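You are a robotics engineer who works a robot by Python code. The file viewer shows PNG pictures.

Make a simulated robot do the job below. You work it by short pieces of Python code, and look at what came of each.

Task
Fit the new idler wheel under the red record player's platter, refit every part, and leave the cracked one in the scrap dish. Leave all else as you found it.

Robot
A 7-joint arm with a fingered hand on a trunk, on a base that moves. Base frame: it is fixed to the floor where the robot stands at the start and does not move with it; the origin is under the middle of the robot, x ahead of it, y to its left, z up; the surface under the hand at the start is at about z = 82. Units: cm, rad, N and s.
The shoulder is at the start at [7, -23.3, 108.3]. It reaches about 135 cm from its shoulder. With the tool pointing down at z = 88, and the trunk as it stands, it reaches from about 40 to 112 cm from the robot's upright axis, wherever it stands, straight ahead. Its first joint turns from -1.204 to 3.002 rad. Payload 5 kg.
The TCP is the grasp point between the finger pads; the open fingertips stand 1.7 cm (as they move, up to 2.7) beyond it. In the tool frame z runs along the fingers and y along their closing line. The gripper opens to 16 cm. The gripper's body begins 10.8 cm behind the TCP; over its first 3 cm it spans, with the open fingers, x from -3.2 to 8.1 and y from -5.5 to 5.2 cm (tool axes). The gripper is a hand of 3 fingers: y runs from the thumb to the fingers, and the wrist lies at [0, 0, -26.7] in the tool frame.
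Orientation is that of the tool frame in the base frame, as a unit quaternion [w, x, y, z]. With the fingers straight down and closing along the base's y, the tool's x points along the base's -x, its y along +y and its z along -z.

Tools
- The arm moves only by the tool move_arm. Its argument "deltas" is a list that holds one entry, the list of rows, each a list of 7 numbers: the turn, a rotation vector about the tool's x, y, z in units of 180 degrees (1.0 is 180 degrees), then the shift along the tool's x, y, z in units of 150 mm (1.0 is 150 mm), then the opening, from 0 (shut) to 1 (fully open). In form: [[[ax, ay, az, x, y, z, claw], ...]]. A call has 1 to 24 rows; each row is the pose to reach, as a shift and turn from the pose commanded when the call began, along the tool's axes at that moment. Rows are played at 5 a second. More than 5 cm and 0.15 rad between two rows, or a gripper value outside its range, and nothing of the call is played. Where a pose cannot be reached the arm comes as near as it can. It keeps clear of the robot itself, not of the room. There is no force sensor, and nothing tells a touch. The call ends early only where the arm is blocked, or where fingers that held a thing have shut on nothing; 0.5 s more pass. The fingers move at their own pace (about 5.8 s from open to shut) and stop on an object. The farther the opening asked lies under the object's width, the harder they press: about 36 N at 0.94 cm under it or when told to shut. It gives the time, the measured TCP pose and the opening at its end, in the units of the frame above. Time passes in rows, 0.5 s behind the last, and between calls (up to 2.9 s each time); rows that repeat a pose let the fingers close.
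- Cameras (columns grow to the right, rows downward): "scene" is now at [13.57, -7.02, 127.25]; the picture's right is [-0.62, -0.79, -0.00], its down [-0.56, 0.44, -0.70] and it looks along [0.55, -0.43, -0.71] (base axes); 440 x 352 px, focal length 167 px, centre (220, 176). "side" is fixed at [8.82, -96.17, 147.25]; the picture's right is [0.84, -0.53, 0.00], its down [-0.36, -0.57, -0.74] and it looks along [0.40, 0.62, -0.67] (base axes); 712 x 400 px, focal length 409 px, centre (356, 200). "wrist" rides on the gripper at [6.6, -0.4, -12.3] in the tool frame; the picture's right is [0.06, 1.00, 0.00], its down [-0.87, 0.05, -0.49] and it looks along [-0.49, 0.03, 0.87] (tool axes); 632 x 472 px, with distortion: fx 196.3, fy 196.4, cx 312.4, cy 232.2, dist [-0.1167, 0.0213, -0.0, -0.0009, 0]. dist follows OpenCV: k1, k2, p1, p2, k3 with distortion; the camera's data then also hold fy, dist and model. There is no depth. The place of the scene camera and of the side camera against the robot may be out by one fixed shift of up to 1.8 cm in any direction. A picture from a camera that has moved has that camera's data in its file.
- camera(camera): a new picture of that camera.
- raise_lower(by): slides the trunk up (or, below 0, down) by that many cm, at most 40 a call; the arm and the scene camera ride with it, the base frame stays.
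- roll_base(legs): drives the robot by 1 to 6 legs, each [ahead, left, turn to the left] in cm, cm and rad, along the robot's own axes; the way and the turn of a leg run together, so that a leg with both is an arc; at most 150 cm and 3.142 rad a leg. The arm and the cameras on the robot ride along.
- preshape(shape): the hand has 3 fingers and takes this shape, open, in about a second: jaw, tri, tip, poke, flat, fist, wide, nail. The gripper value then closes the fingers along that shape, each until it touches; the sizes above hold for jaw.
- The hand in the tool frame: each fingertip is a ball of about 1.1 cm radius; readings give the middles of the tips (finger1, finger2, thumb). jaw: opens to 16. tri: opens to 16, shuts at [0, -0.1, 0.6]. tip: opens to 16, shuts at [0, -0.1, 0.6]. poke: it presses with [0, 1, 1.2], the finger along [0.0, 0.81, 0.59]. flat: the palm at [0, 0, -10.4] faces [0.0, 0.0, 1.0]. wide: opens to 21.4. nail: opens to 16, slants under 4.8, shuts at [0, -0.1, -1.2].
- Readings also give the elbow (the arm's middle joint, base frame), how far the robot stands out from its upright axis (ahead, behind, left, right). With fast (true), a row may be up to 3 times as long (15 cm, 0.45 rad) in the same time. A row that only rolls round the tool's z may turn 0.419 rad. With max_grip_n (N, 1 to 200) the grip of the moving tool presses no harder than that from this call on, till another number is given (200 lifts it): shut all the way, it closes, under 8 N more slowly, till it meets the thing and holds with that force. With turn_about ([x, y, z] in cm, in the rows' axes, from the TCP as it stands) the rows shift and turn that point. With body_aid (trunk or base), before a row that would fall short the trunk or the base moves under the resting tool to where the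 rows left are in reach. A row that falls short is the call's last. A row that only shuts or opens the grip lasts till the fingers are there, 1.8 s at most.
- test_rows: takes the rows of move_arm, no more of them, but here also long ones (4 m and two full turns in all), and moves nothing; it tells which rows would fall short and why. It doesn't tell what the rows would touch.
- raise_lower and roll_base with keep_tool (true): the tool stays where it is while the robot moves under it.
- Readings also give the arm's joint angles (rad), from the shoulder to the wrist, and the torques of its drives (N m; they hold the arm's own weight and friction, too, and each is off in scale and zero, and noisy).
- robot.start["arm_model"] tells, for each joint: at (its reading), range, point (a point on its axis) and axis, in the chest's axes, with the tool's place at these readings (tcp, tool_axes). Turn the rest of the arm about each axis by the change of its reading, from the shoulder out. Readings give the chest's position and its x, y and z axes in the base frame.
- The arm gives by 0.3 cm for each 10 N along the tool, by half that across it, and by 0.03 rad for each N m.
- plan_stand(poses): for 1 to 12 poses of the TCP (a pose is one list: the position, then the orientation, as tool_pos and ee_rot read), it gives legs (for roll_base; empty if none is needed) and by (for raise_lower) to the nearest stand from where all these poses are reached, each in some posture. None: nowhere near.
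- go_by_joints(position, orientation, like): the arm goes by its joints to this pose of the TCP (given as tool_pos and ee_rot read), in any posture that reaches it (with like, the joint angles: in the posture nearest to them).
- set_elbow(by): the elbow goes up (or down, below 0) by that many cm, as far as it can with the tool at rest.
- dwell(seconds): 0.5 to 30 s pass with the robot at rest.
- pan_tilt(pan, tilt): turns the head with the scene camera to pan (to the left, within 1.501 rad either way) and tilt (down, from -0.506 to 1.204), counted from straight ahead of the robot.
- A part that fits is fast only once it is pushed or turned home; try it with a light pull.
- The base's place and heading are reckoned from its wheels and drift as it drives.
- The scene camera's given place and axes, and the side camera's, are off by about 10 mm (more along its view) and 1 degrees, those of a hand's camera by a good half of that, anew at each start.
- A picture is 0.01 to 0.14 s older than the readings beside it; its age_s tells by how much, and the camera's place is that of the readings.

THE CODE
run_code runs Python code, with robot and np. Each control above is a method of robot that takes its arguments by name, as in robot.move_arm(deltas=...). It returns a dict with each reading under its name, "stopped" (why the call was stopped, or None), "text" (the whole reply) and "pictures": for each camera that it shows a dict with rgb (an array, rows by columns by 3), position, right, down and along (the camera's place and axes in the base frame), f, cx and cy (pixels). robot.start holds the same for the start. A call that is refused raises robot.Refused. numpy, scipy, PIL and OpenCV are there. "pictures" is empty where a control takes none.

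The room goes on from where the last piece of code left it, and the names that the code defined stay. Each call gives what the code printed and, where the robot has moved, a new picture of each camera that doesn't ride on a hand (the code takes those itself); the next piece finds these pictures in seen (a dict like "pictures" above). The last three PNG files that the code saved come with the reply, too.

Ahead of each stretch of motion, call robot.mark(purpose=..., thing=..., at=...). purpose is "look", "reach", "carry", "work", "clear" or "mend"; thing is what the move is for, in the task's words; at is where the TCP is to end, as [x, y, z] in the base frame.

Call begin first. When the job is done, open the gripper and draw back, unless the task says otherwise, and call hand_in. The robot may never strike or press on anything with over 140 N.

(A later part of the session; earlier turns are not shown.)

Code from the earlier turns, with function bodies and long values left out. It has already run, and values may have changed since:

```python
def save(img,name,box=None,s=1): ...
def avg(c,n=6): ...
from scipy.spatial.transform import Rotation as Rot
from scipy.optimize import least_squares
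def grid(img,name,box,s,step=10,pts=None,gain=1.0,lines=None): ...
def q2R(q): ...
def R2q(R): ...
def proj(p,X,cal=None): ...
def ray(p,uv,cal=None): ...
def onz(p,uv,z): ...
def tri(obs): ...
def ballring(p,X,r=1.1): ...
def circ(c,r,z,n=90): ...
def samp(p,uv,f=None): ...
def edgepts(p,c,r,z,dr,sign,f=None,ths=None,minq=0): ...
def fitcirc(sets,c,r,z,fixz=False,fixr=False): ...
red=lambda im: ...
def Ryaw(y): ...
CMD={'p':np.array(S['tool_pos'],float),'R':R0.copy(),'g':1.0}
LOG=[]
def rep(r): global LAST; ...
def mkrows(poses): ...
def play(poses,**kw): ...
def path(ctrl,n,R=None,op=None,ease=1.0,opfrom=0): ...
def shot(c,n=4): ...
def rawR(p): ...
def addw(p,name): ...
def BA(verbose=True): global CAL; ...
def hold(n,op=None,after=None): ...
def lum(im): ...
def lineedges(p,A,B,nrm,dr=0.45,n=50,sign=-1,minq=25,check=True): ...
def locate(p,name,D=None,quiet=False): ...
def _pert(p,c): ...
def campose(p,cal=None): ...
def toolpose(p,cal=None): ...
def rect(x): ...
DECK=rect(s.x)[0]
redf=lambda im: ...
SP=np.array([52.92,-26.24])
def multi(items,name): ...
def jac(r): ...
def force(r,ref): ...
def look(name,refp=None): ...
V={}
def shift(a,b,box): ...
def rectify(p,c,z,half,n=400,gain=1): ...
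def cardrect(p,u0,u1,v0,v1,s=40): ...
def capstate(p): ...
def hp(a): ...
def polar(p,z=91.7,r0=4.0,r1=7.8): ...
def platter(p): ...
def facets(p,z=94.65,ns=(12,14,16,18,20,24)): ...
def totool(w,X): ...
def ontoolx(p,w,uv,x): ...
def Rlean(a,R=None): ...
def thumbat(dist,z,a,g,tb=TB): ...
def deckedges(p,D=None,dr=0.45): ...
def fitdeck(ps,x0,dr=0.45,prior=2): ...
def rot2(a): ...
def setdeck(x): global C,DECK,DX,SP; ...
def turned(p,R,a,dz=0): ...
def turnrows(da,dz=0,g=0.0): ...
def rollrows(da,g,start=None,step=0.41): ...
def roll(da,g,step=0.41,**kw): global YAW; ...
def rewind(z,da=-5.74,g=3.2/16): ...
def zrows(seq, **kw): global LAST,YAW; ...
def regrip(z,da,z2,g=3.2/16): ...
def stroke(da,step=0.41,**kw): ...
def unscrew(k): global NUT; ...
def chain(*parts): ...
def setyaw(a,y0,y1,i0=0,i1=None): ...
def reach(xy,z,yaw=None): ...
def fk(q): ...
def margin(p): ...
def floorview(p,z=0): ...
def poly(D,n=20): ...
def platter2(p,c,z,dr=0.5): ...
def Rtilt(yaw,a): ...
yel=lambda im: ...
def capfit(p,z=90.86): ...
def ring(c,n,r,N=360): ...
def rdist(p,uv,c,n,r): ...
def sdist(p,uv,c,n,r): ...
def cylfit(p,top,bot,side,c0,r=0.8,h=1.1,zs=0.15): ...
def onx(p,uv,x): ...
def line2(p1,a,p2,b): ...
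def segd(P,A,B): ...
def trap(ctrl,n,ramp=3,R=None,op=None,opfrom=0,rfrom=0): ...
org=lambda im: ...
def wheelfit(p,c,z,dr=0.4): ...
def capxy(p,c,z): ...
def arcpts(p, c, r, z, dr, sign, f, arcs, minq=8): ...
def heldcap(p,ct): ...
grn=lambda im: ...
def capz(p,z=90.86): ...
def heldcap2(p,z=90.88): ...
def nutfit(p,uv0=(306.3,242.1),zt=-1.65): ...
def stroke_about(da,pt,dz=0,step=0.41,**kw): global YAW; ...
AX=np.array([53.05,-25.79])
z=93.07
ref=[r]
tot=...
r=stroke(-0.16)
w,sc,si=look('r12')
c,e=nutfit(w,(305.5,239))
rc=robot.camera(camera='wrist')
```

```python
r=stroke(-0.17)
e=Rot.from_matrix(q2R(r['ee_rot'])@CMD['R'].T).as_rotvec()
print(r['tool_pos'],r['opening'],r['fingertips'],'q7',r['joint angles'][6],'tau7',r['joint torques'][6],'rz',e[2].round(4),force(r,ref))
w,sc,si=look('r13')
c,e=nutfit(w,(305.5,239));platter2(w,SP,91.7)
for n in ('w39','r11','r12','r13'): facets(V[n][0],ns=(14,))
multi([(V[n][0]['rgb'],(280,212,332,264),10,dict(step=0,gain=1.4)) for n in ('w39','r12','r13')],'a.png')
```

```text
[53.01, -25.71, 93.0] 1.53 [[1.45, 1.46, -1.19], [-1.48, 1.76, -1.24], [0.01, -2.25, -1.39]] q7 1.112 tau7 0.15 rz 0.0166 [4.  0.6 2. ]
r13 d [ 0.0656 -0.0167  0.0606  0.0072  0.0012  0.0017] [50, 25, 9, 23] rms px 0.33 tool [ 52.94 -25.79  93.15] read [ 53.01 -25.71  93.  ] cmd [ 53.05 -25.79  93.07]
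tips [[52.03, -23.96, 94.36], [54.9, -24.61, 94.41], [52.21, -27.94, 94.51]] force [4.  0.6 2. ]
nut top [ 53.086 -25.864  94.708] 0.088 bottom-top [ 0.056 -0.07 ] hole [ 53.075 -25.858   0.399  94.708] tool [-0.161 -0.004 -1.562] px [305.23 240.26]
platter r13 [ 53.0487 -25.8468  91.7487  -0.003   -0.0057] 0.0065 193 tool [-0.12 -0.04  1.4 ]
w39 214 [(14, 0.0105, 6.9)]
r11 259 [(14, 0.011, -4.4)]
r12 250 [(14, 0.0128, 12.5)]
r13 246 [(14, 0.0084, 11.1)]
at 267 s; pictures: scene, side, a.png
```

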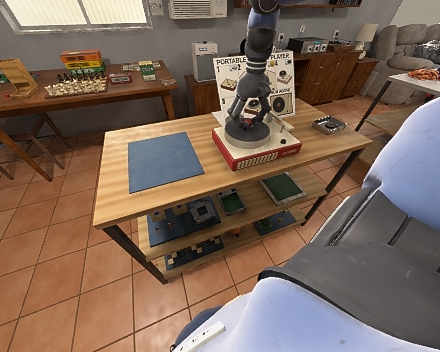

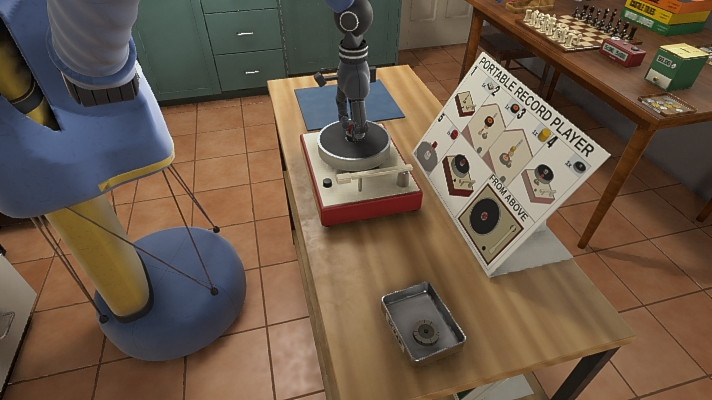

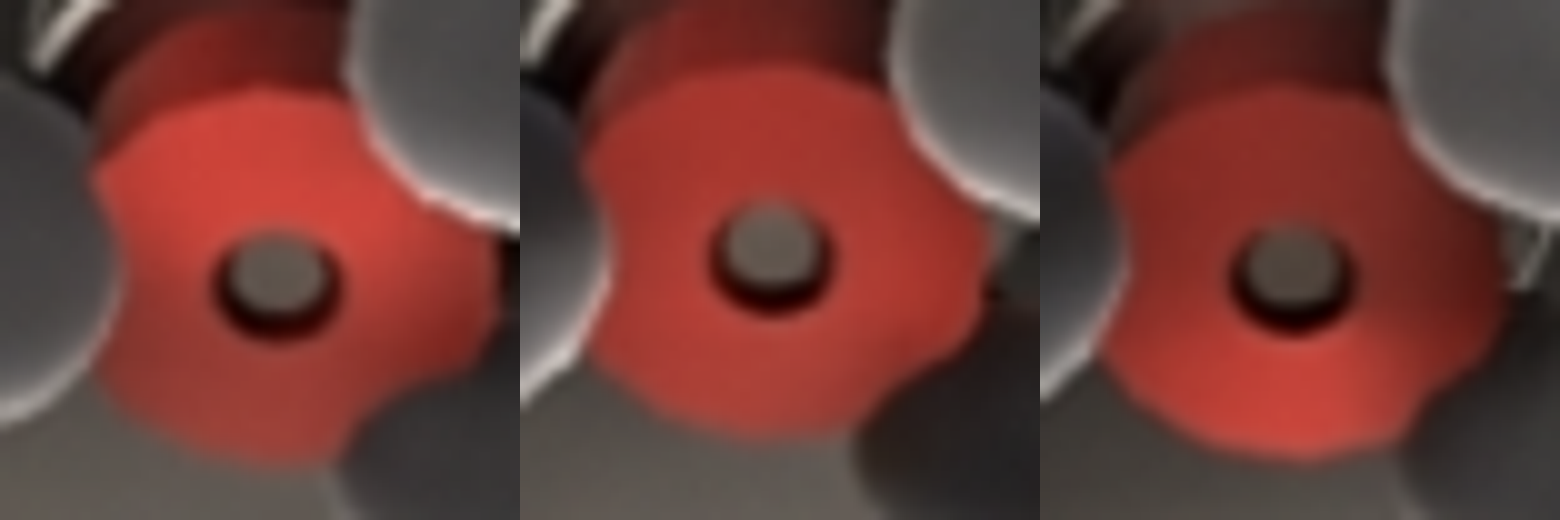

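```python
z=92.93
r=zrows([(0,np.r_[AX,93.1],2.8/16)]*1+[(0.15,np.r_[AX,93.05],2.8/16),(0.3,np.r_[AX,z],2.8/16)]+[(0.3,np.r_[AX,z],0.0)]*3,max_grip_n=200);rep(r)
ref=[r]
w,sc,si=look('r14');c,e=nutfit(w,(305.5,239));facets(w,ns=(14,))
for i in range(1):
    r=stroke(-0.17)
    e=Rot.from_matrix(q2R(r['ee_rot'])@CMD['R'].T).as_rotvec()
    print(r['tool_pos'],r['opening'],r['fingertips'],'q7',r['joint angles'][6],'tau7',r['joint torques'][6],'rz',e[2].round(4),force(r,ref))
    w,sc,si=look('r15');c,e=nutfit(w,(305.5,239));facets(w,ns=(14,))
multi([(V[n][0]['rgb'],(280,212,332,264),10,dict(step=0,gain=1.4)) for n in ('w39','r14','r15')],'a.png')
```

```text
t 274.4 stopped None pos [53.24, -25.8, 93.08] err [ 0.19 -0.01  0.15] rot err [ 0.002 -0.     0.002] open 2.11 tips [[1.5, 2.2, -1.07], [-1.48, 2.06, -1.11], [0.01, -2.25, -1.39]]
  q [-0.096, 2.236, 0.077, 2.182, -1.121, 0.499, 0.827] tau [20.13, 35.63, 15.39, -7.47, -0.69, 0.03, 0.01] chest [0.19, 26.28, 108.33]
r14 d [ 0.0214  0.0821 -0.0059  0.0009  0.0001  0.0008] [36, 14, 0, 23] rms px 0.2 tool [ 53.2  -25.65  93.  ] read [ 53.24 -25.8   93.08] cmd [ 53.05 -25.79  92.93]
tips [[51.78, -23.39, 94.07], [54.76, -23.64, 94.11], [53.11, -27.89, 94.39]] force [0. 0. 0.]
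nut top [ 53.099 -25.692  94.672] 0.11 bottom-top [ 0.038 -0.036] hole [ 53.085 -25.7     0.39   94.672] tool [ 0.102 -0.049 -1.673] px [304.65 237.6 ]
r14 301 [(14, 0.0086, -8.4)]
[53.43, -25.79, 93.04] 2.06 [[1.52, 2.35, -1.13], [-1.47, 1.9, -1.15], [-0.05, -2.3, -1.31]] q7 0.995 tau7 0.12 rz 0.0037 [-7.2  1.7 -0.7]
r15 d [0.03   0.114  0.0808 0.0017 0.0008 0.0014] [47, 32, 5, 20] rms px 0.17 tool [ 53.4  -25.69  93.05] read [ 53.43 -25.79  93.04] cmd [ 53.05 -25.79  92.93]
tips [[52.38, -23.08, 94.18], [55.22, -24.12, 94.2], [52.98, -27.95, 94.37]] force [-7.2  1.7 -0.7]
nut top [ 53.066 -25.707  94.737] 0.117 bottom-top [ 0.038 -0.032] hole [ 53.043 -25.7     0.393  94.737] tool [ 0.319 -0.088 -1.682] px [304.19 234.69]
r15 270 [(14, 0.0101, -11.7)]
at 284 s; pictures: scene, side, a.png
```

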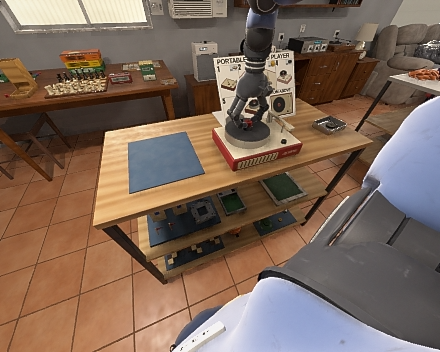

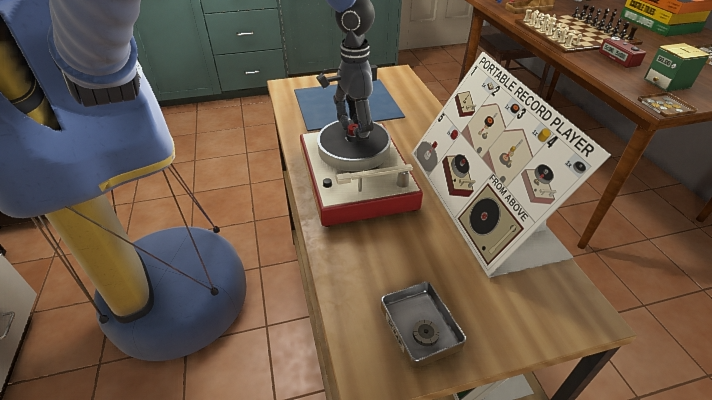

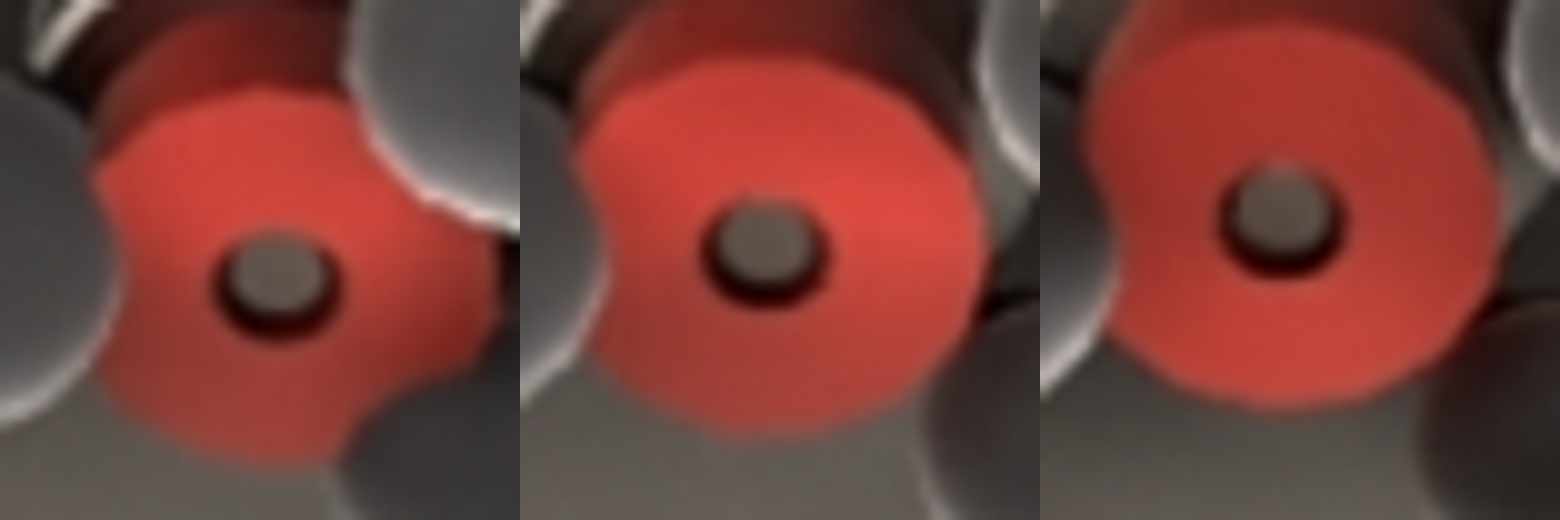

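```python
def phase(p,c0,z=94.66):
    h=fitcirc([(p,edgepts(p,c0,0.42,z,0.25,1,redf,minq=20))],c0,.42,z,fixz=True)[0]
    h=fitcirc([(p,edgepts(p,h,0.42,z,0.2,1,redf,minq=20))],h,.42,z,fixz=True)[0]
    o=[]
    for f in (redf,lambda im:im[...,0]):
        uv=edgepts(p,h,1.39,z,0.2,-1,f,ths=np.linspace(0,2*np.pi,360,endpoint=False),minq=15)
        X=onz(p,uv,z)[:,:2]-h[:2]; r=np.hypot(*X.T); th=np.arctan2(X[:,1],X[:,0]); k=abs(r-1.39)<0.07; r=r[k];th=th[k]
        A=np.c_[np.cos(14*th),np.sin(14*th),np.ones_like(th),*[g(m*th) for m in (1,2,3,4) for g in (np.cos,np.sin)]]
        x=least_squares(lambda x:A@x-r,np.r_[0,0,1.39,np.zeros(8)],loss='cauchy',f_scale=0.01).x
        o.append((len(r),round(float(np.hypot(x[0],x[1])),4),round(float(np.degrees(np.arctan2(x[1],x[0]))/14%(360/14)),1)))
    return h[:2].round(2).tolist(),o
for k,v_ in V.items():
    p=v_[0] if isinstance(v_,tuple) else v_
    if not isinstance(p,dict) or 'tcp' not in p or p.get('cam')!='wrist': continue
    if not(k.startswith('w') or k in('r10','r11','r12','r13','r14','r15')) or k=='w1': continue
    for c0 in (SP,(52.91,-26.22)):
        try:
            h,o=phase(p,np.array(c0))
            if np.linalg.norm(np.array(h)-np.array(c0)[:2])<0.2: print(k,p['tcp'].round(1).tolist(),p['tips'][:,1].tolist(),h,o);break
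        except Exception as ex: pass
```

```text
w10 [52.9, -26.3, 95.8] [1.25, 1.41, -1.05] [53.11, -25.79] [(6, 88.7263, 0.3), (6, 88.7263, 0.3)]
w11 [53.0, -26.3, 94.7] [1.96, 1.87, -1.9] [52.9, -26.19] [(267, 0.0097, 6.9), (267, 0.0097, 6.9)]
w12 [52.5, -26.6, 94.8] [1.43, 2.03, -1.9] [52.86, -26.23] [(248, 0.0119, 10.2), (248, 0.0119, 10.2)]
w13 [52.6, -26.5, 94.8] [1.74, 2.03, -1.9] [52.89, -26.22] [(251, 0.0108, 9.4), (251, 0.0108, 9.4)]
w15 [52.9, -26.4, 96.7] [2.69, 2.78, -2.88] [52.92, -26.21] [(276, 0.0093, 9.7), (276, 0.0093, 9.7)]
w16 [52.9, -26.4, 96.7] [8.92, 8.96, -9.08] [52.92, -26.2] [(305, 0.0102, 10.3), (305, 0.0102, 10.3)]
w17 [52.9, -26.4, 96.7] [2.79, 2.81, -3.02] [52.92, -26.2] [(260, 0.0083, 10.6), (260, 0.0083, 10.6)]
w18 [52.9, -26.4, 93.3] [2.19, 2.29, -2.44] [52.91, -26.23] [(349, 0.0109, 8.4), (349, 0.0109, 8.4)]
w19 [53.1, -26.3, 93.1] [1.91, 1.81, -2.0] [52.91, -26.22] [(254, 0.0076, 7.8), (254, 0.0076, 7.8)]
w20 [52.9, -26.4, 93.3] [1.94, 1.84, -1.9] [52.9, -26.2] [(230, 0.0127, 9.5), (230, 0.0127, 9.5)]
w21 [52.8, -26.3, 94.4] [1.74, 1.71, -1.92] [53.09, -25.54] [(9, 0.8729, 20.6), (9, 0.8729, 20.6)]
w23 [52.9, -26.1, 97.7] [11.7, 11.7, -11.79] [52.91, -26.2] [(322, 0.0126, 9.9), (322, 0.0126, 9.9)]
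w24 [53.2, -26.0, 90.1] [10.56, 10.65, -10.86] [52.9, -26.2] [(333, 0.0121, 8.8), (333, 0.0121, 8.8)]
w25 [52.9, -26.2, 90.1] [9.49, 9.54, -9.88] [52.9, -26.2] [(340, 0.0121, 8.0), (340, 0.0121, 8.0)]
w26 [53.0, -26.1, 91.1] [9.49, 9.52, -9.6] [52.9, -26.21] [(333, 0.0122, 8.4), (333, 0.0122, 8.4)]
w27 [53.0, -26.2, 89.9] [9.62, 9.63, -9.64] [52.9, -26.23] [(334, 0.0123, 8.0), (334, 0.0123, 8.0)]
w28 [53.1, -26.2, 90.4] [9.62, 9.56, -9.73] [52.9, -26.23] [(333, 0.0114, 8.1), (333, 0.0114, 8.1)]
w29 [53.1, -26.2, 90.4] [9.5, 9.56, -9.78] [52.9, -26.21] [(339, 0.0118, 8.3), (339, 0.0118, 8.3)]
w30 [53.2, -26.0, 91.0] [9.3, 9.4, -9.7] [52.9, -26.21] [(338, 0.0128, 8.2), (338, 0.0128, 8.2)]
w31 [53.0, -26.3, 93.2] [2.41, 2.45, -2.52] [52.91, -26.23] [(348, 0.0115, 8.3), (348, 0.0115, 8.3)]
w32 [53.0, -26.1, 93.4] [2.32, 2.45, -2.49] [52.9, -26.21] [(308, 0.0113, 7.9), (308, 0.0113, 7.9)]
w33 [53.0, -26.2, 93.3] [1.72, 1.74, -2.11] [52.89, -26.22] [(214, 0.0096, 7.9), (214, 0.0096, 7.9)]
w34 [53.0, -26.2, 93.3] [1.74, 1.82, -2.1] [53.12, -25.72] [(35, 0.0575, 17.1), (35, 0.0575, 17.1)]
w35 [53.0, -26.3, 92.8] [1.59, 1.48, -2.05] [52.92, -26.22] [(221, 0.0123, 6.8), (221, 0.0123, 6.8)]
w36_0 [53.0, -26.3, 93.1] [1.66, 1.56, -1.97] [52.91, -26.22] [(216, 0.009, 7.8), (216, 0.009, 7.8)]
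w36_1 [52.9, -26.4, 93.5] [1.66, 1.56, -1.96] [52.9, -26.26] [(216, 0.0122, 8.2), (216, 0.0122, 8.2)]
w37 [53.1, -26.2, 93.5] [1.91, 1.78, -1.72] [53.06, -25.74] [(212, 0.0134, 6.3), (212, 0.0134, 6.3)]
w39 [53.1, -25.9, 92.9] [1.48, 1.63, -2.02] [53.1, -25.74] [(223, 0.0102, 7.1), (223, 0.0102, 7.1)]
w40 [53.0, -25.8, 92.8] [1.58, 1.53, -2.02] [53.08, -25.74] [(209, 0.0162, 13.9), (209, 0.0162, 13.9)]
w41_0 [53.0, -25.8, 92.8] [1.55, 1.53, -2.02] [53.08, -25.76] [(178, 0.0174, 23.3), (178, 0.0174, 23.3)]
w41_1 [53.1, -25.8, 92.8] [1.55, 1.53, -2.02] [53.09, -25.72] [(225, 0.0148, 15.6), (225, 0.0148, 15.6)]
w41_2 [53.3, -25.7, 93.0] [1.55, 1.53, -2.02] [53.07, -25.75] [(218, 0.013, 10.1), (218, 0.013, 10.1)]
w42 [53.2, -25.8, 93.0] [1.55, 1.47, -2.02] [53.15, -25.74] [(222, 0.014, 5.1), (222, 0.014, 5.1)]
w43 [53.0, -25.7, 93.0] [1.53, 1.47, -2.02] [53.15, -25.74] [(227, 0.0122, 19.4), (227, 0.0122, 19.4)]
w44 [53.2, -25.8, 93.0] [1.54, 1.44, -2.2] [53.15, -25.75] [(254, 0.011, 17.0), (254, 0.011, 17.0)]
w45 [53.2, -25.6, 93.1] [1.58, 1.45, -2.2] [53.15, -25.7] [(229, 0.0115, 0.5), (229, 0.0115, 0.5)]
w46 [53.2, -25.6, 93.2] [1.58, 1.45, -2.2] [53.11, -25.8] [(241, 0.0138, 9.7), (241, 0.0138, 9.7)]
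w47_0 [53.2, -25.5, 93.4] [1.73, 1.66, -2.1] [53.15, -25.59] [(272, 0.0104, 18.1), (272, 0.0104, 18.1)]
w47_1 [53.0, -25.8, 93.3] [1.67, 1.6, -2.1] [53.08, -25.87] [(287, 0.0114, 3.0), (287, 0.0114, 3.0)]
r10 [53.1, -25.8, 93.1] [1.48, 1.42, -2.19] [53.14, -25.7] [(238, 0.0128, 11.6), (238, 0.0128, 11.6)]
r11 [53.1, -25.7, 93.0] [1.67, 1.6, -2.25] [53.09, -25.74] [(267, 0.011, 22.3), (267, 0.011, 22.3)]
r12 [53.1, -25.7, 93.0] [1.67, 1.6, -2.25] [53.08, -25.71] [(266, 0.0119, 13.7), (266, 0.0119, 13.7)]
r13 [53.0, -25.7, 93.0] [1.46, 1.76, -2.25] [53.1, -25.86] [(251, 0.0111, 13.1), (251, 0.0111, 13.1)]
r14 [53.2, -25.8, 93.1] [2.2, 2.06, -2.25] [53.09, -25.7] [(303, 0.0087, 15.5), (303, 0.0087, 15.5)]
r15 [53.4, -25.8, 93.0] [2.35, 1.9, -2.3] [53.08, -25.71] [(285, 0.0108, 13.8), (285, 0.0108, 13.8)]
at 284 s; pictures: none, as the robot has not moved
```

```python
robot.mark(purpose="mend",thing="red nut",at=[53.05,-25.79,93.0])
r=zrows([(0,np.r_[AX,92.93],2.8/16),(0,np.r_[AX,93.32],2.8/16),(0,np.r_[AX,93.32],2.8/16),(0,np.r_[AX,93.32],1.9/16),(0,np.r_[AX,92.98],1.9/16),(0,np.r_[AX,92.98],0.0),(0,np.r_[AX,92.98],0.0)],max_grip_n=200);rep(r)
ref=[r]
w=shot('wrist',3);locate(w,'r16',DECK);V['r16']=(w,);c,e=nutfit(w,(305.5,239));print(phase(w,SP))
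multi([(V[n][0]['rgb'],(280,212,332,264),10,dict(step=0,gain=1.4)) for n in ('w39','r16')],'a.png')
```

```text
t 287.2 stopped None pos [53.15, -25.84, 93.37] err [ 0.1  -0.05  0.39] rot err [-0.002   0.0002  0.0017] open 1.73 tips [[1.47, 1.9, -1.26], [-1.51, 1.73, -1.32], [-0.04, -2.17, -1.4]]
  q [-0.094, 2.231, 0.087, 2.18, -1.136, 0.501, 0.993] tau [17.82, 31.92, 14.16, -6.12, 1.55, 0.39, -0.03] chest [0.18, 26.38, 108.27]
r16 d [ 0.081   0.2247 -0.0932  0.0015 -0.0003  0.0022] [50, 32, 5, 21] rms px 0.24 tool [ 53.13 -25.76  93.37] read [ 53.15 -25.84  93.37] cmd [ 53.05 -25.79  92.98]
nut top [ 53.063 -25.692  94.749] 0.117 bottom-top [ 0.045 -0.032] hole [ 53.037 -25.673   0.391  94.749] tool [ 0.081  0.05  -1.384] px [306.36 235.67]
([53.08, -25.68], [(255, 0.0083, 14.2), (255, 0.0083, 14.2)])
at 287 s; pictures: scene, side, a.png
```

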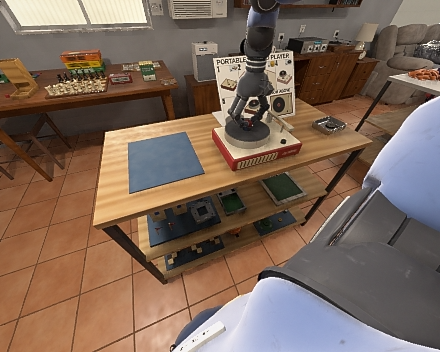

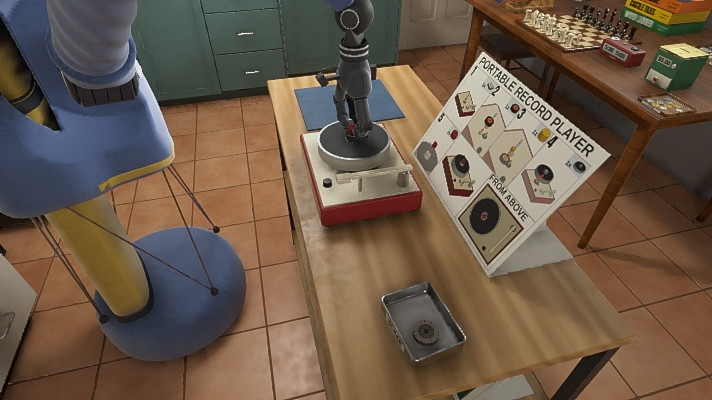

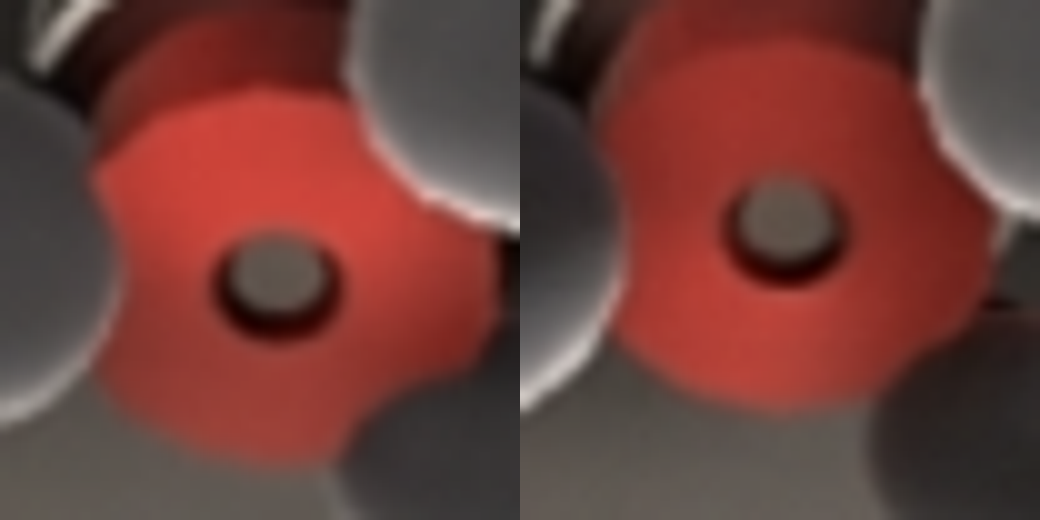

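```python
z=93.17
r=zrows([(0,np.r_[AX,z],3.2/16)]*2+[(0.3,np.r_[AX,z],3.2/16)]+[(0.3,np.r_[AX,z],0.0)]*3);rep(r)
ref=[r]
w=shot('wrist',3);locate(w,'r17',DECK);V['r17']=(w,);c,e=nutfit(w,(305.5,239));print(phase(w,SP))
multi([(V[n][0]['rgb'],(280,212,332,264),10,dict(step=0,gain=1.4)) for n in ('w39','r17')],'a.png')
```

```text
t 290.7 stopped None pos [53.04, -25.68, 93.25] err [-0.01  0.11  0.08] rot err [ 0.0063 -0.0057  0.    ] open 1.37 tips [[1.49, 1.61, -1.22], [-1.46, 1.61, -1.04], [0.01, -2.2, -1.27]]
  q [-0.086, 2.238, 0.068, 2.182, -1.115, 0.503, 0.698] tau [18.72, 33.26, 13.92, -8.15, -0.08, -0.83, 0.0] chest [0.21, 26.42, 108.27]
r17 d [-0.0085  0.1581 -0.0452  0.0013  0.0002  0.0017] [34, 0, 10, 24] rms px 0.11 tool [ 53.09 -25.7   93.25] read [ 53.04 -25.68  93.25] cmd [ 53.05 -25.79  93.17]
nut top [ 53.098 -25.734  94.653] 0.169 bottom-top [ 0.07 -0.05] hole [ 53.082 -25.739   0.392  94.653] tool [-0.011 -0.027 -1.406] px [305.08 236.98]
([53.08, -25.73], [(232, 0.0142, 14.7), (232, 0.0142, 14.7)])
at 291 s; pictures: scene, side, a.png
```

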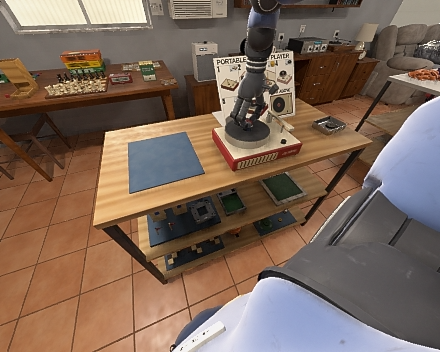

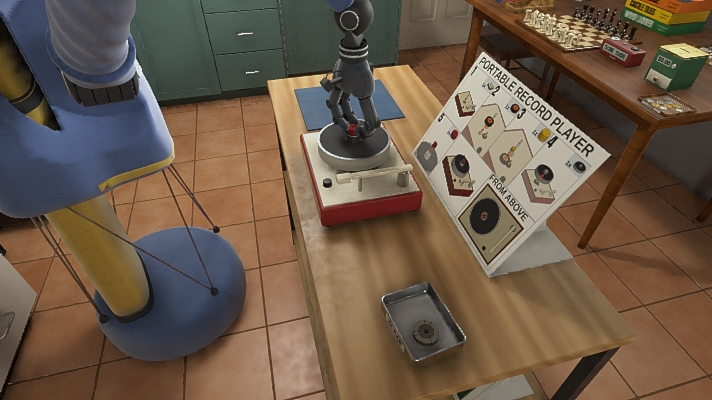

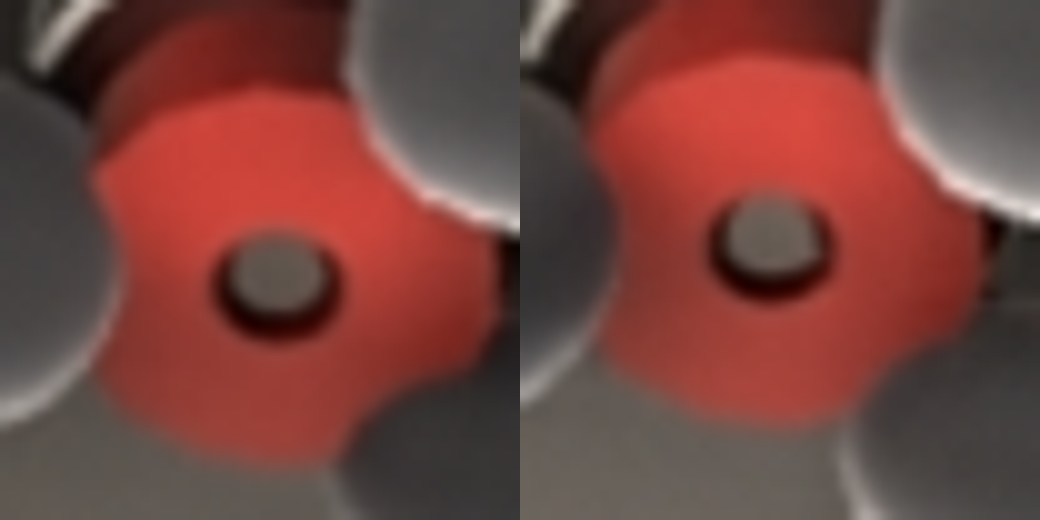

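```python
robot.mark(purpose="work",thing="red nut",at=[53.05,-25.79,93.17])
def tight(da,name):
    r=stroke(da)
    e=Rot.from_matrix(q2R(r['ee_rot'])@CMD['R'].T).as_rotvec()
    print(r['time'],r['tool_pos'],r['opening'],r['fingertips'],'q7',r['joint angles'][6],'tau7',r['joint torques'][6],'rz',e[2].round(4),force(r,ref))
    w=shot('wrist',3);locate(w,name,DECK);V[name]=(w,);c,e=nutfit(w,(305.5,239));print(phase(w,SP));return r
r=tight(-0.21,'r18')
multi([(V[n][0]['rgb'],(280,212,332,264),10,dict(step=0,gain=1.4)) for n in ('w39','r17','r18')],'a.png')
```

```text
291.5 [52.93, -25.71, 93.25] 1.28 [[1.5, 1.41, -0.99], [-1.46, 1.74, -1.07], [0.01, -2.2, -1.27]] q7 0.885 tau7 0.61 rz 0.016 [2.7 2.  1.5]
r18 d [ 0.0326  0.1293 -0.0459  0.0018  0.0002  0.0014] [42, 19, 2, 21] rms px 0.2 tool [ 52.95 -25.72  93.28] read [ 52.93 -25.71  93.25] cmd [ 53.05 -25.79  93.17]
nut top [ 53.096 -25.752  94.649] 0.154 bottom-top [ 0.057 -0.047] hole [ 53.09  -25.755   0.392  94.649] tool [-0.144 -0.009 -1.374] px [305.28 238.51]
([53.08, -25.76], [(229, 0.0079, 15.1), (229, 0.0079, 15.1)])
at 291 s; pictures: scene, side, a.png
```

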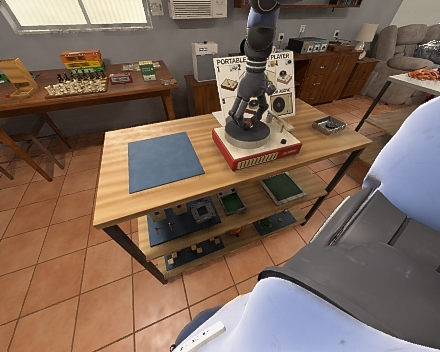

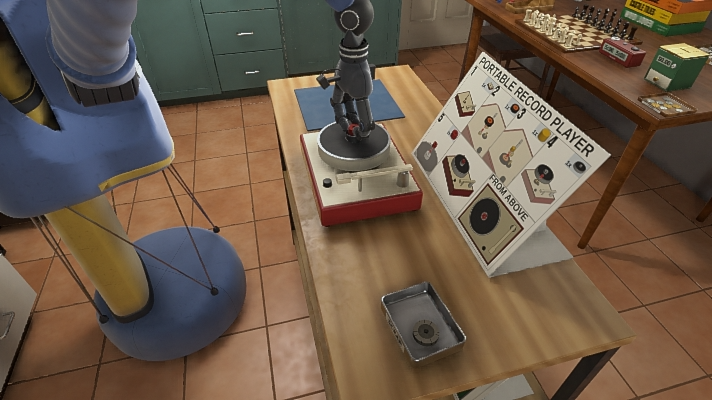

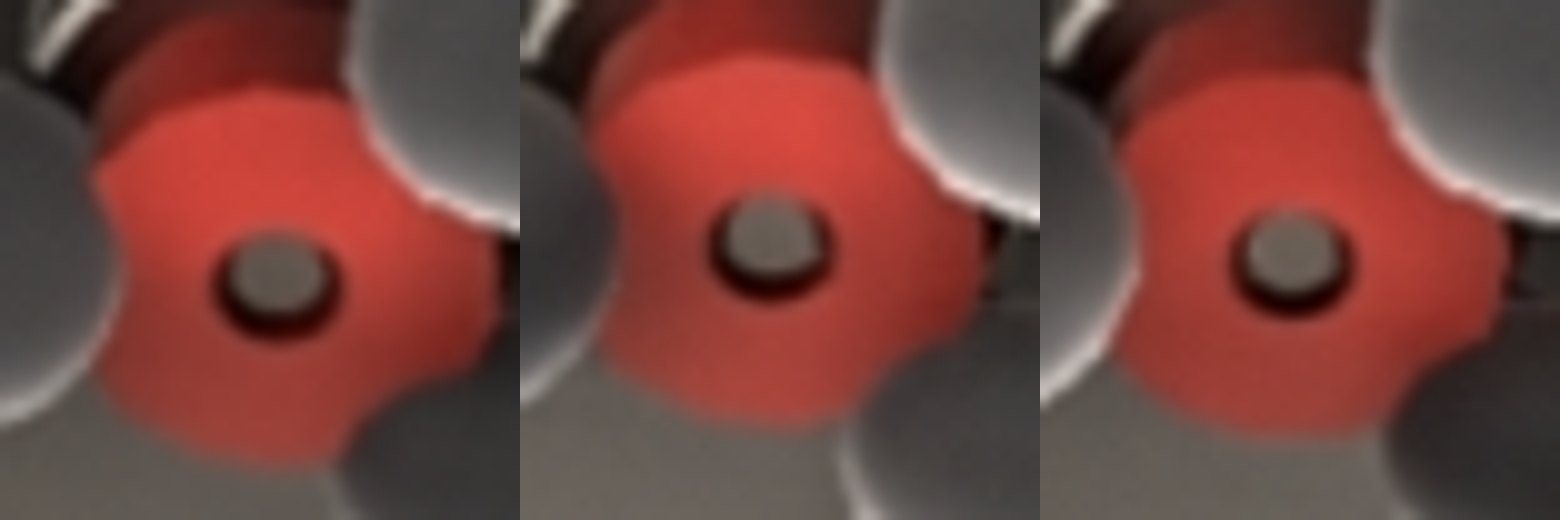

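```python
r=zrows([(0,np.r_[AX,93.52],0.0)]);rep(r);print(force(r,ref))
w=shot('wrist',3);locate(w,'r19',DECK);V['r19']=(w,);c,e=nutfit(w,(305.5,238));print(phase(w,SP))
multi([(V[n][0]['rgb'],(280,212,332,264),10,dict(step=0,gain=1.4)) for n in ('w39','r18','r19')],'a.png')
```

```text
t 292.1 stopped None pos [52.93, -25.72, 93.3] err [-0.12  0.07 -0.22] rot err [0.0081 0.0015 0.018 ] open 1.2 tips [[1.5, 1.41, -0.99], [-1.46, 1.74, -1.07], [0.01, -2.2, -1.27]]
  q [-0.087, 2.229, 0.08, 2.18, -1.134, 0.51, 0.887] tau [23.14, 37.01, 19.22, -10.01, 0.68, -0.89, 0.5] chest [0.22, 26.15, 108.25]
[ 1.7  1.8 10.2]
r19 d [ 0.0179  0.2286 -0.1614  0.002  -0.0004  0.0002] [42, 8, 3, 20] rms px 0.2 tool [ 52.95 -25.7   93.31] read [ 52.93 -25.72  93.3 ] cmd [ 53.05 -25.79  93.52]
nut top [ 53.116 -25.725  94.637] 0.108 bottom-top [ 0.043 -0.033] hole [ 53.106 -25.732   0.392  94.637] tool [-0.157  0.006 -1.328] px [305.53 238.32]
([53.09, -25.73], [(229, 0.0081, 15.5), (229, 0.0081, 15.5)])
at 292 s; pictures: scene, side, a.png
```

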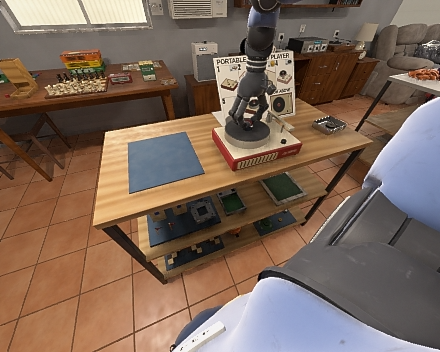

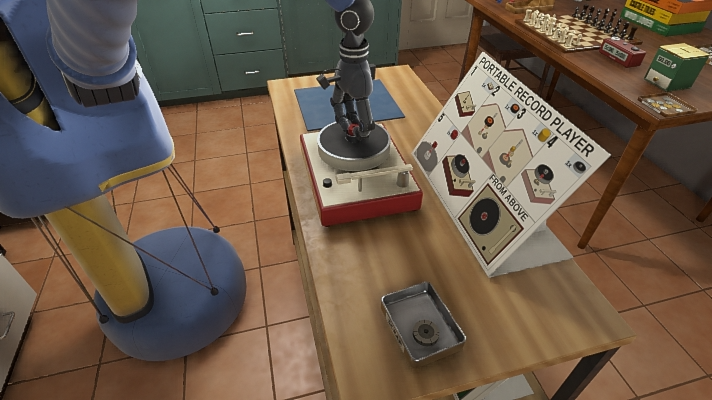

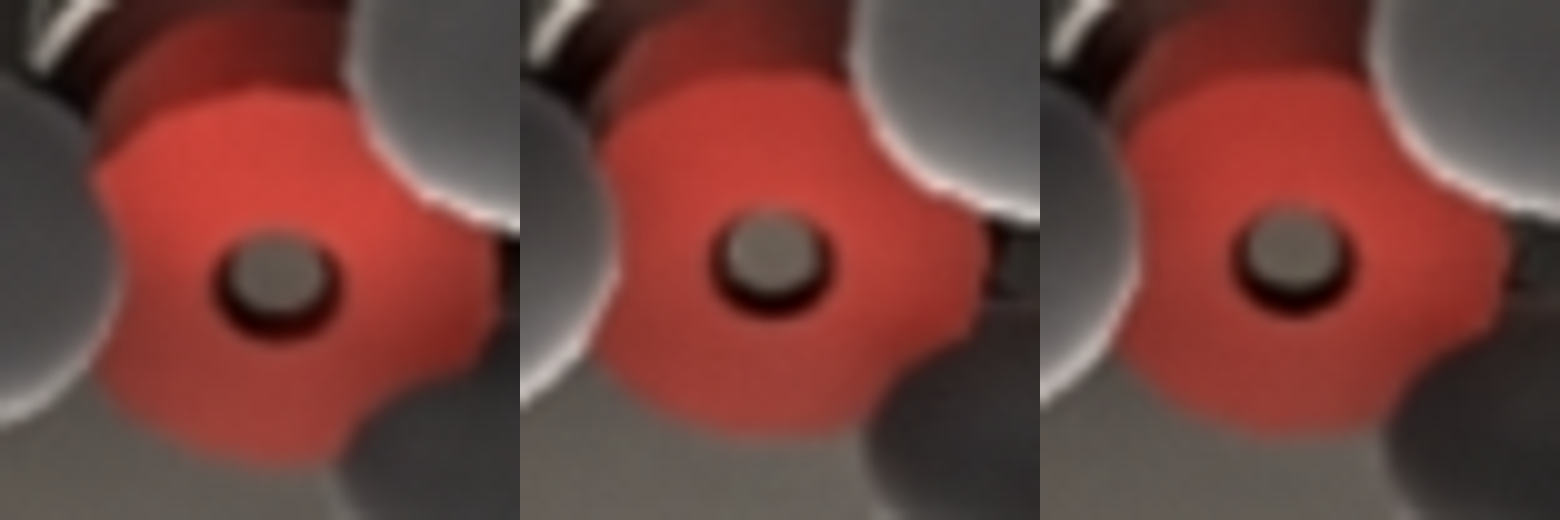

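```python
robot.mark(purpose="clear",thing="red nut",at=[48,-22,110])
r=zrows([(0,np.r_[AX,93.4],4.2/16)]*3);rep(r)
w=shot('wrist',3);locate(w,'r20',DECK);V['r20']=(w,);c,e=nutfit(w,(305.5,236),zt=-1.3);print(phase(w,SP));platter2(w,SP,91.7)
assert r['opening']>3.0
a=path([(53.05,-25.79,102),(48,-22,110)],10,op=16,opfrom=3)
r=play(a)
w,sc,si=look('end1');platter2(w,SP,91.7)
save(w['rgb'],'w.png',s=1.8);save(si['rgb'],'si.png',s=2);save(np.asarray(robot.start['pictures']['side']['rgb']),'si0.png',s=2)
```

```text
t 293.2 stopped None pos [53.14, -25.8, 93.33] err [ 0.09 -0.01 -0.07] rot err [-0.0001 -0.002  -0.0001] open 4.62 tips [[1.48, 3.16, -1.25], [-1.56, 2.99, -1.18], [0.03, -3.5, -1.26]]
  q [-0.089, 2.231, 0.082, 2.183, -1.134, 0.501, 0.906] tau [21.12, 35.73, 16.27, -7.55, 0.29, -0.33, 0.03] chest [0.23, 26.19, 108.27]
r20 d [ 0.068   0.106  -0.0243  0.0057  0.0003  0.0015] [42, 30, 3, 23] rms px 0.2 tool [ 53.07 -25.73  93.35] read [ 53.14 -25.8   93.33] cmd [ 53.05 -25.79  93.4 ]
nut top [ 53.101 -25.765  94.655] 0.11 bottom-top [ 0.043 -0.047] hole [ 53.092 -25.758   0.389  94.655] tool [-0.038 -0.026 -1.31 ] px [305.14 236.58]
([53.09, -25.76], [(335, 0.009, 14.0), (335, 0.009, 14.0)])
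platter r20 [ 53.0501 -25.7637  91.6951  -0.0011  -0.0012] 0.0053 189 tool [ 0.02 -0.04  1.65]
t 295.6 stopped None pos [47.91, -21.99, 109.89] err [-0.09  0.01 -0.11] rot err [-0.0022 -0.0039 -0.0001] open 15.92 tips [[1.49, 9.1, 0.63], [-1.48, 9.06, 0.62], [-0.01, -9.13, 0.48]]
  q [0.134, 2.381, 0.154, 2.169, -1.26, 0.806, 0.862] tau [14.23, 30.0, 13.8, -11.24, 0.24, -0.14, 0.03] chest [0.14, 26.32, 108.3]
end1 d [ 0.0864  0.2176 -0.0705  0.0009  0.0003 -0.0002] [50, 9, 29, 50] rms px 0.11 tool [ 48.02 -21.89 109.9 ] read [ 47.91 -21.99 109.89] cmd [ 48. -22. 110.]
tips [[47.62, -12.68, 109.26], [50.56, -13.07, 109.27], [46.95, -30.96, 109.43]] force [0.1 2.5 2. ]
platter end1 [ 53.0739 -25.7278  91.6891  -0.0032   0.0004] 0.0134 238 tool [-5.42 -3.2  18.23]
at 296 s; pictures: scene, side, w.png, si.png, si0.png
```

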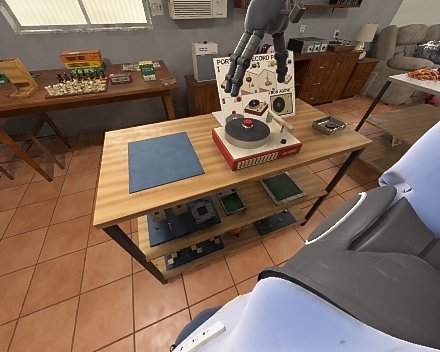

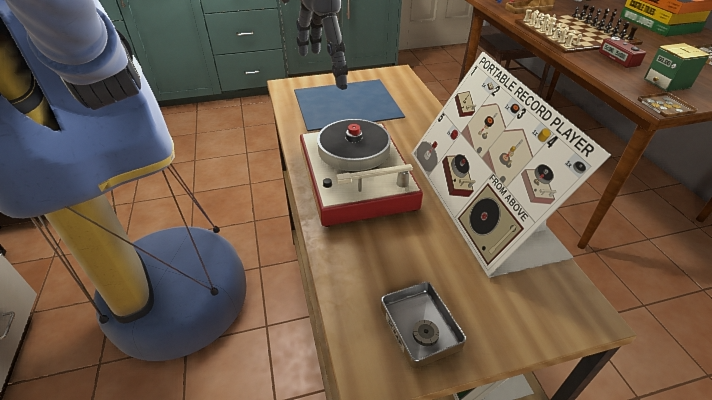

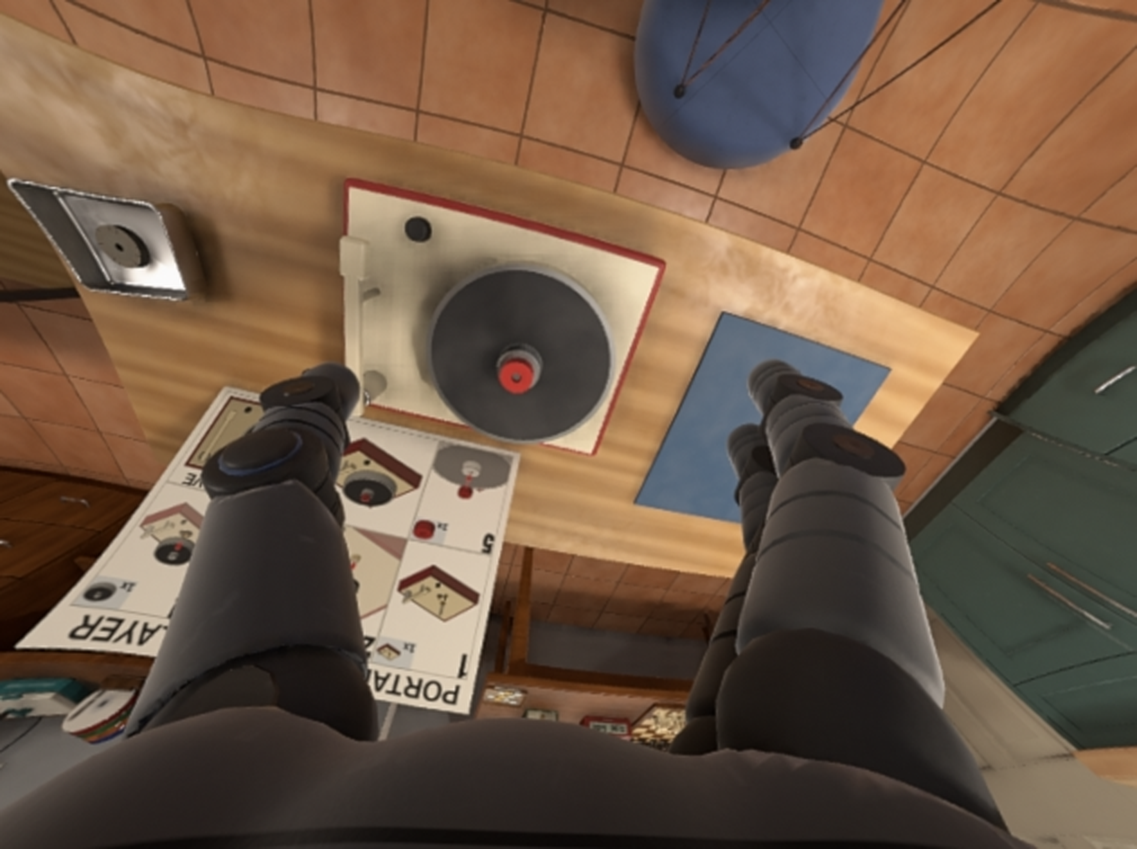

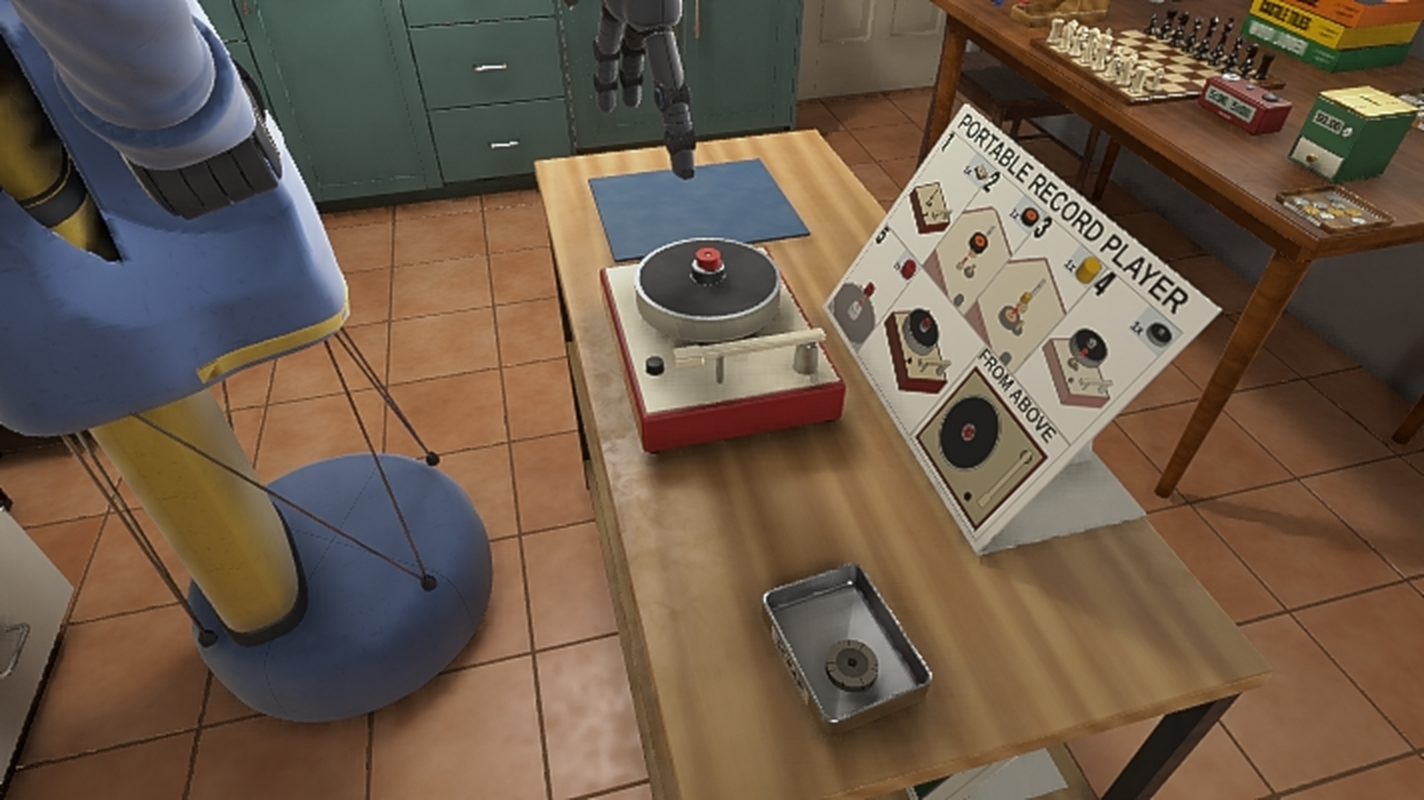

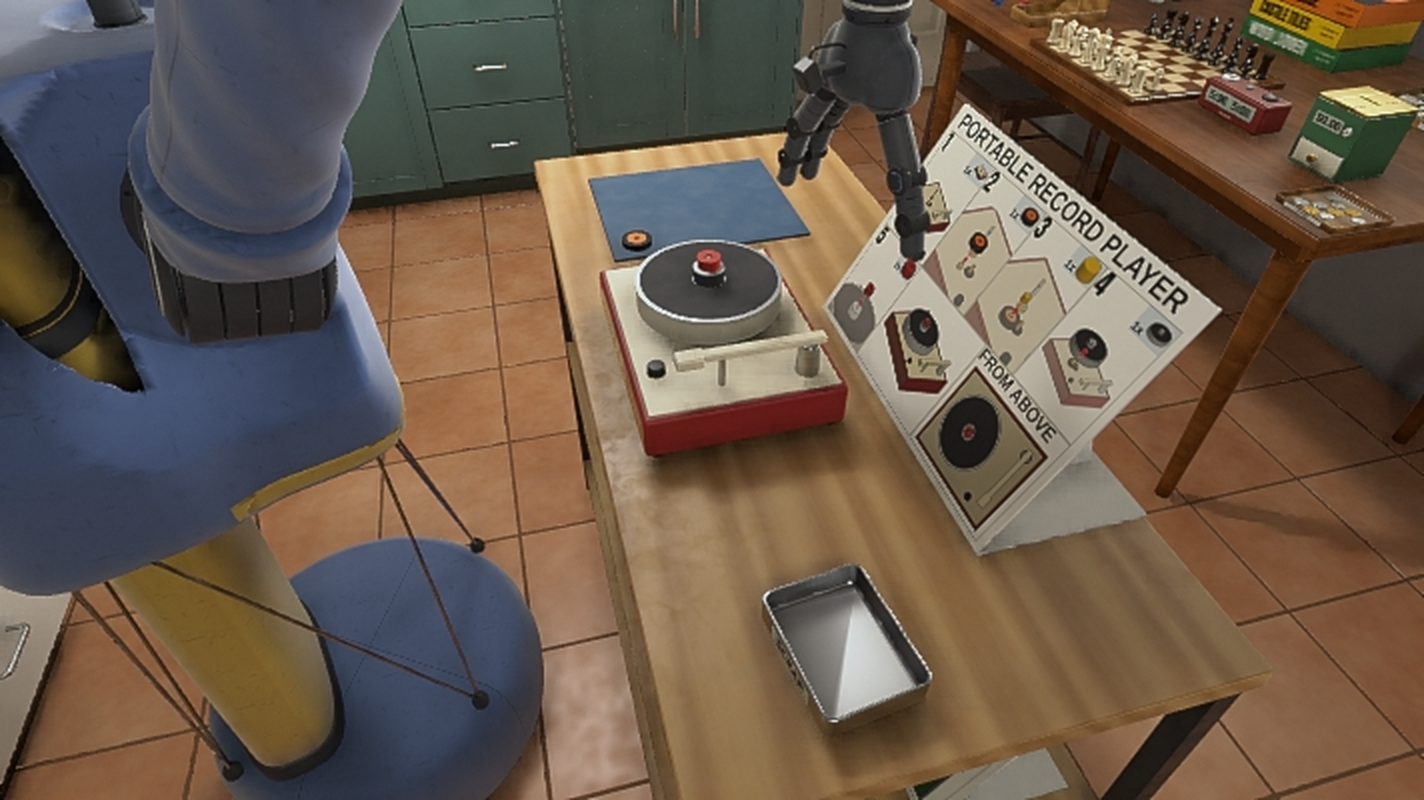

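Request:
hand_in()

```text
Handed in.
```

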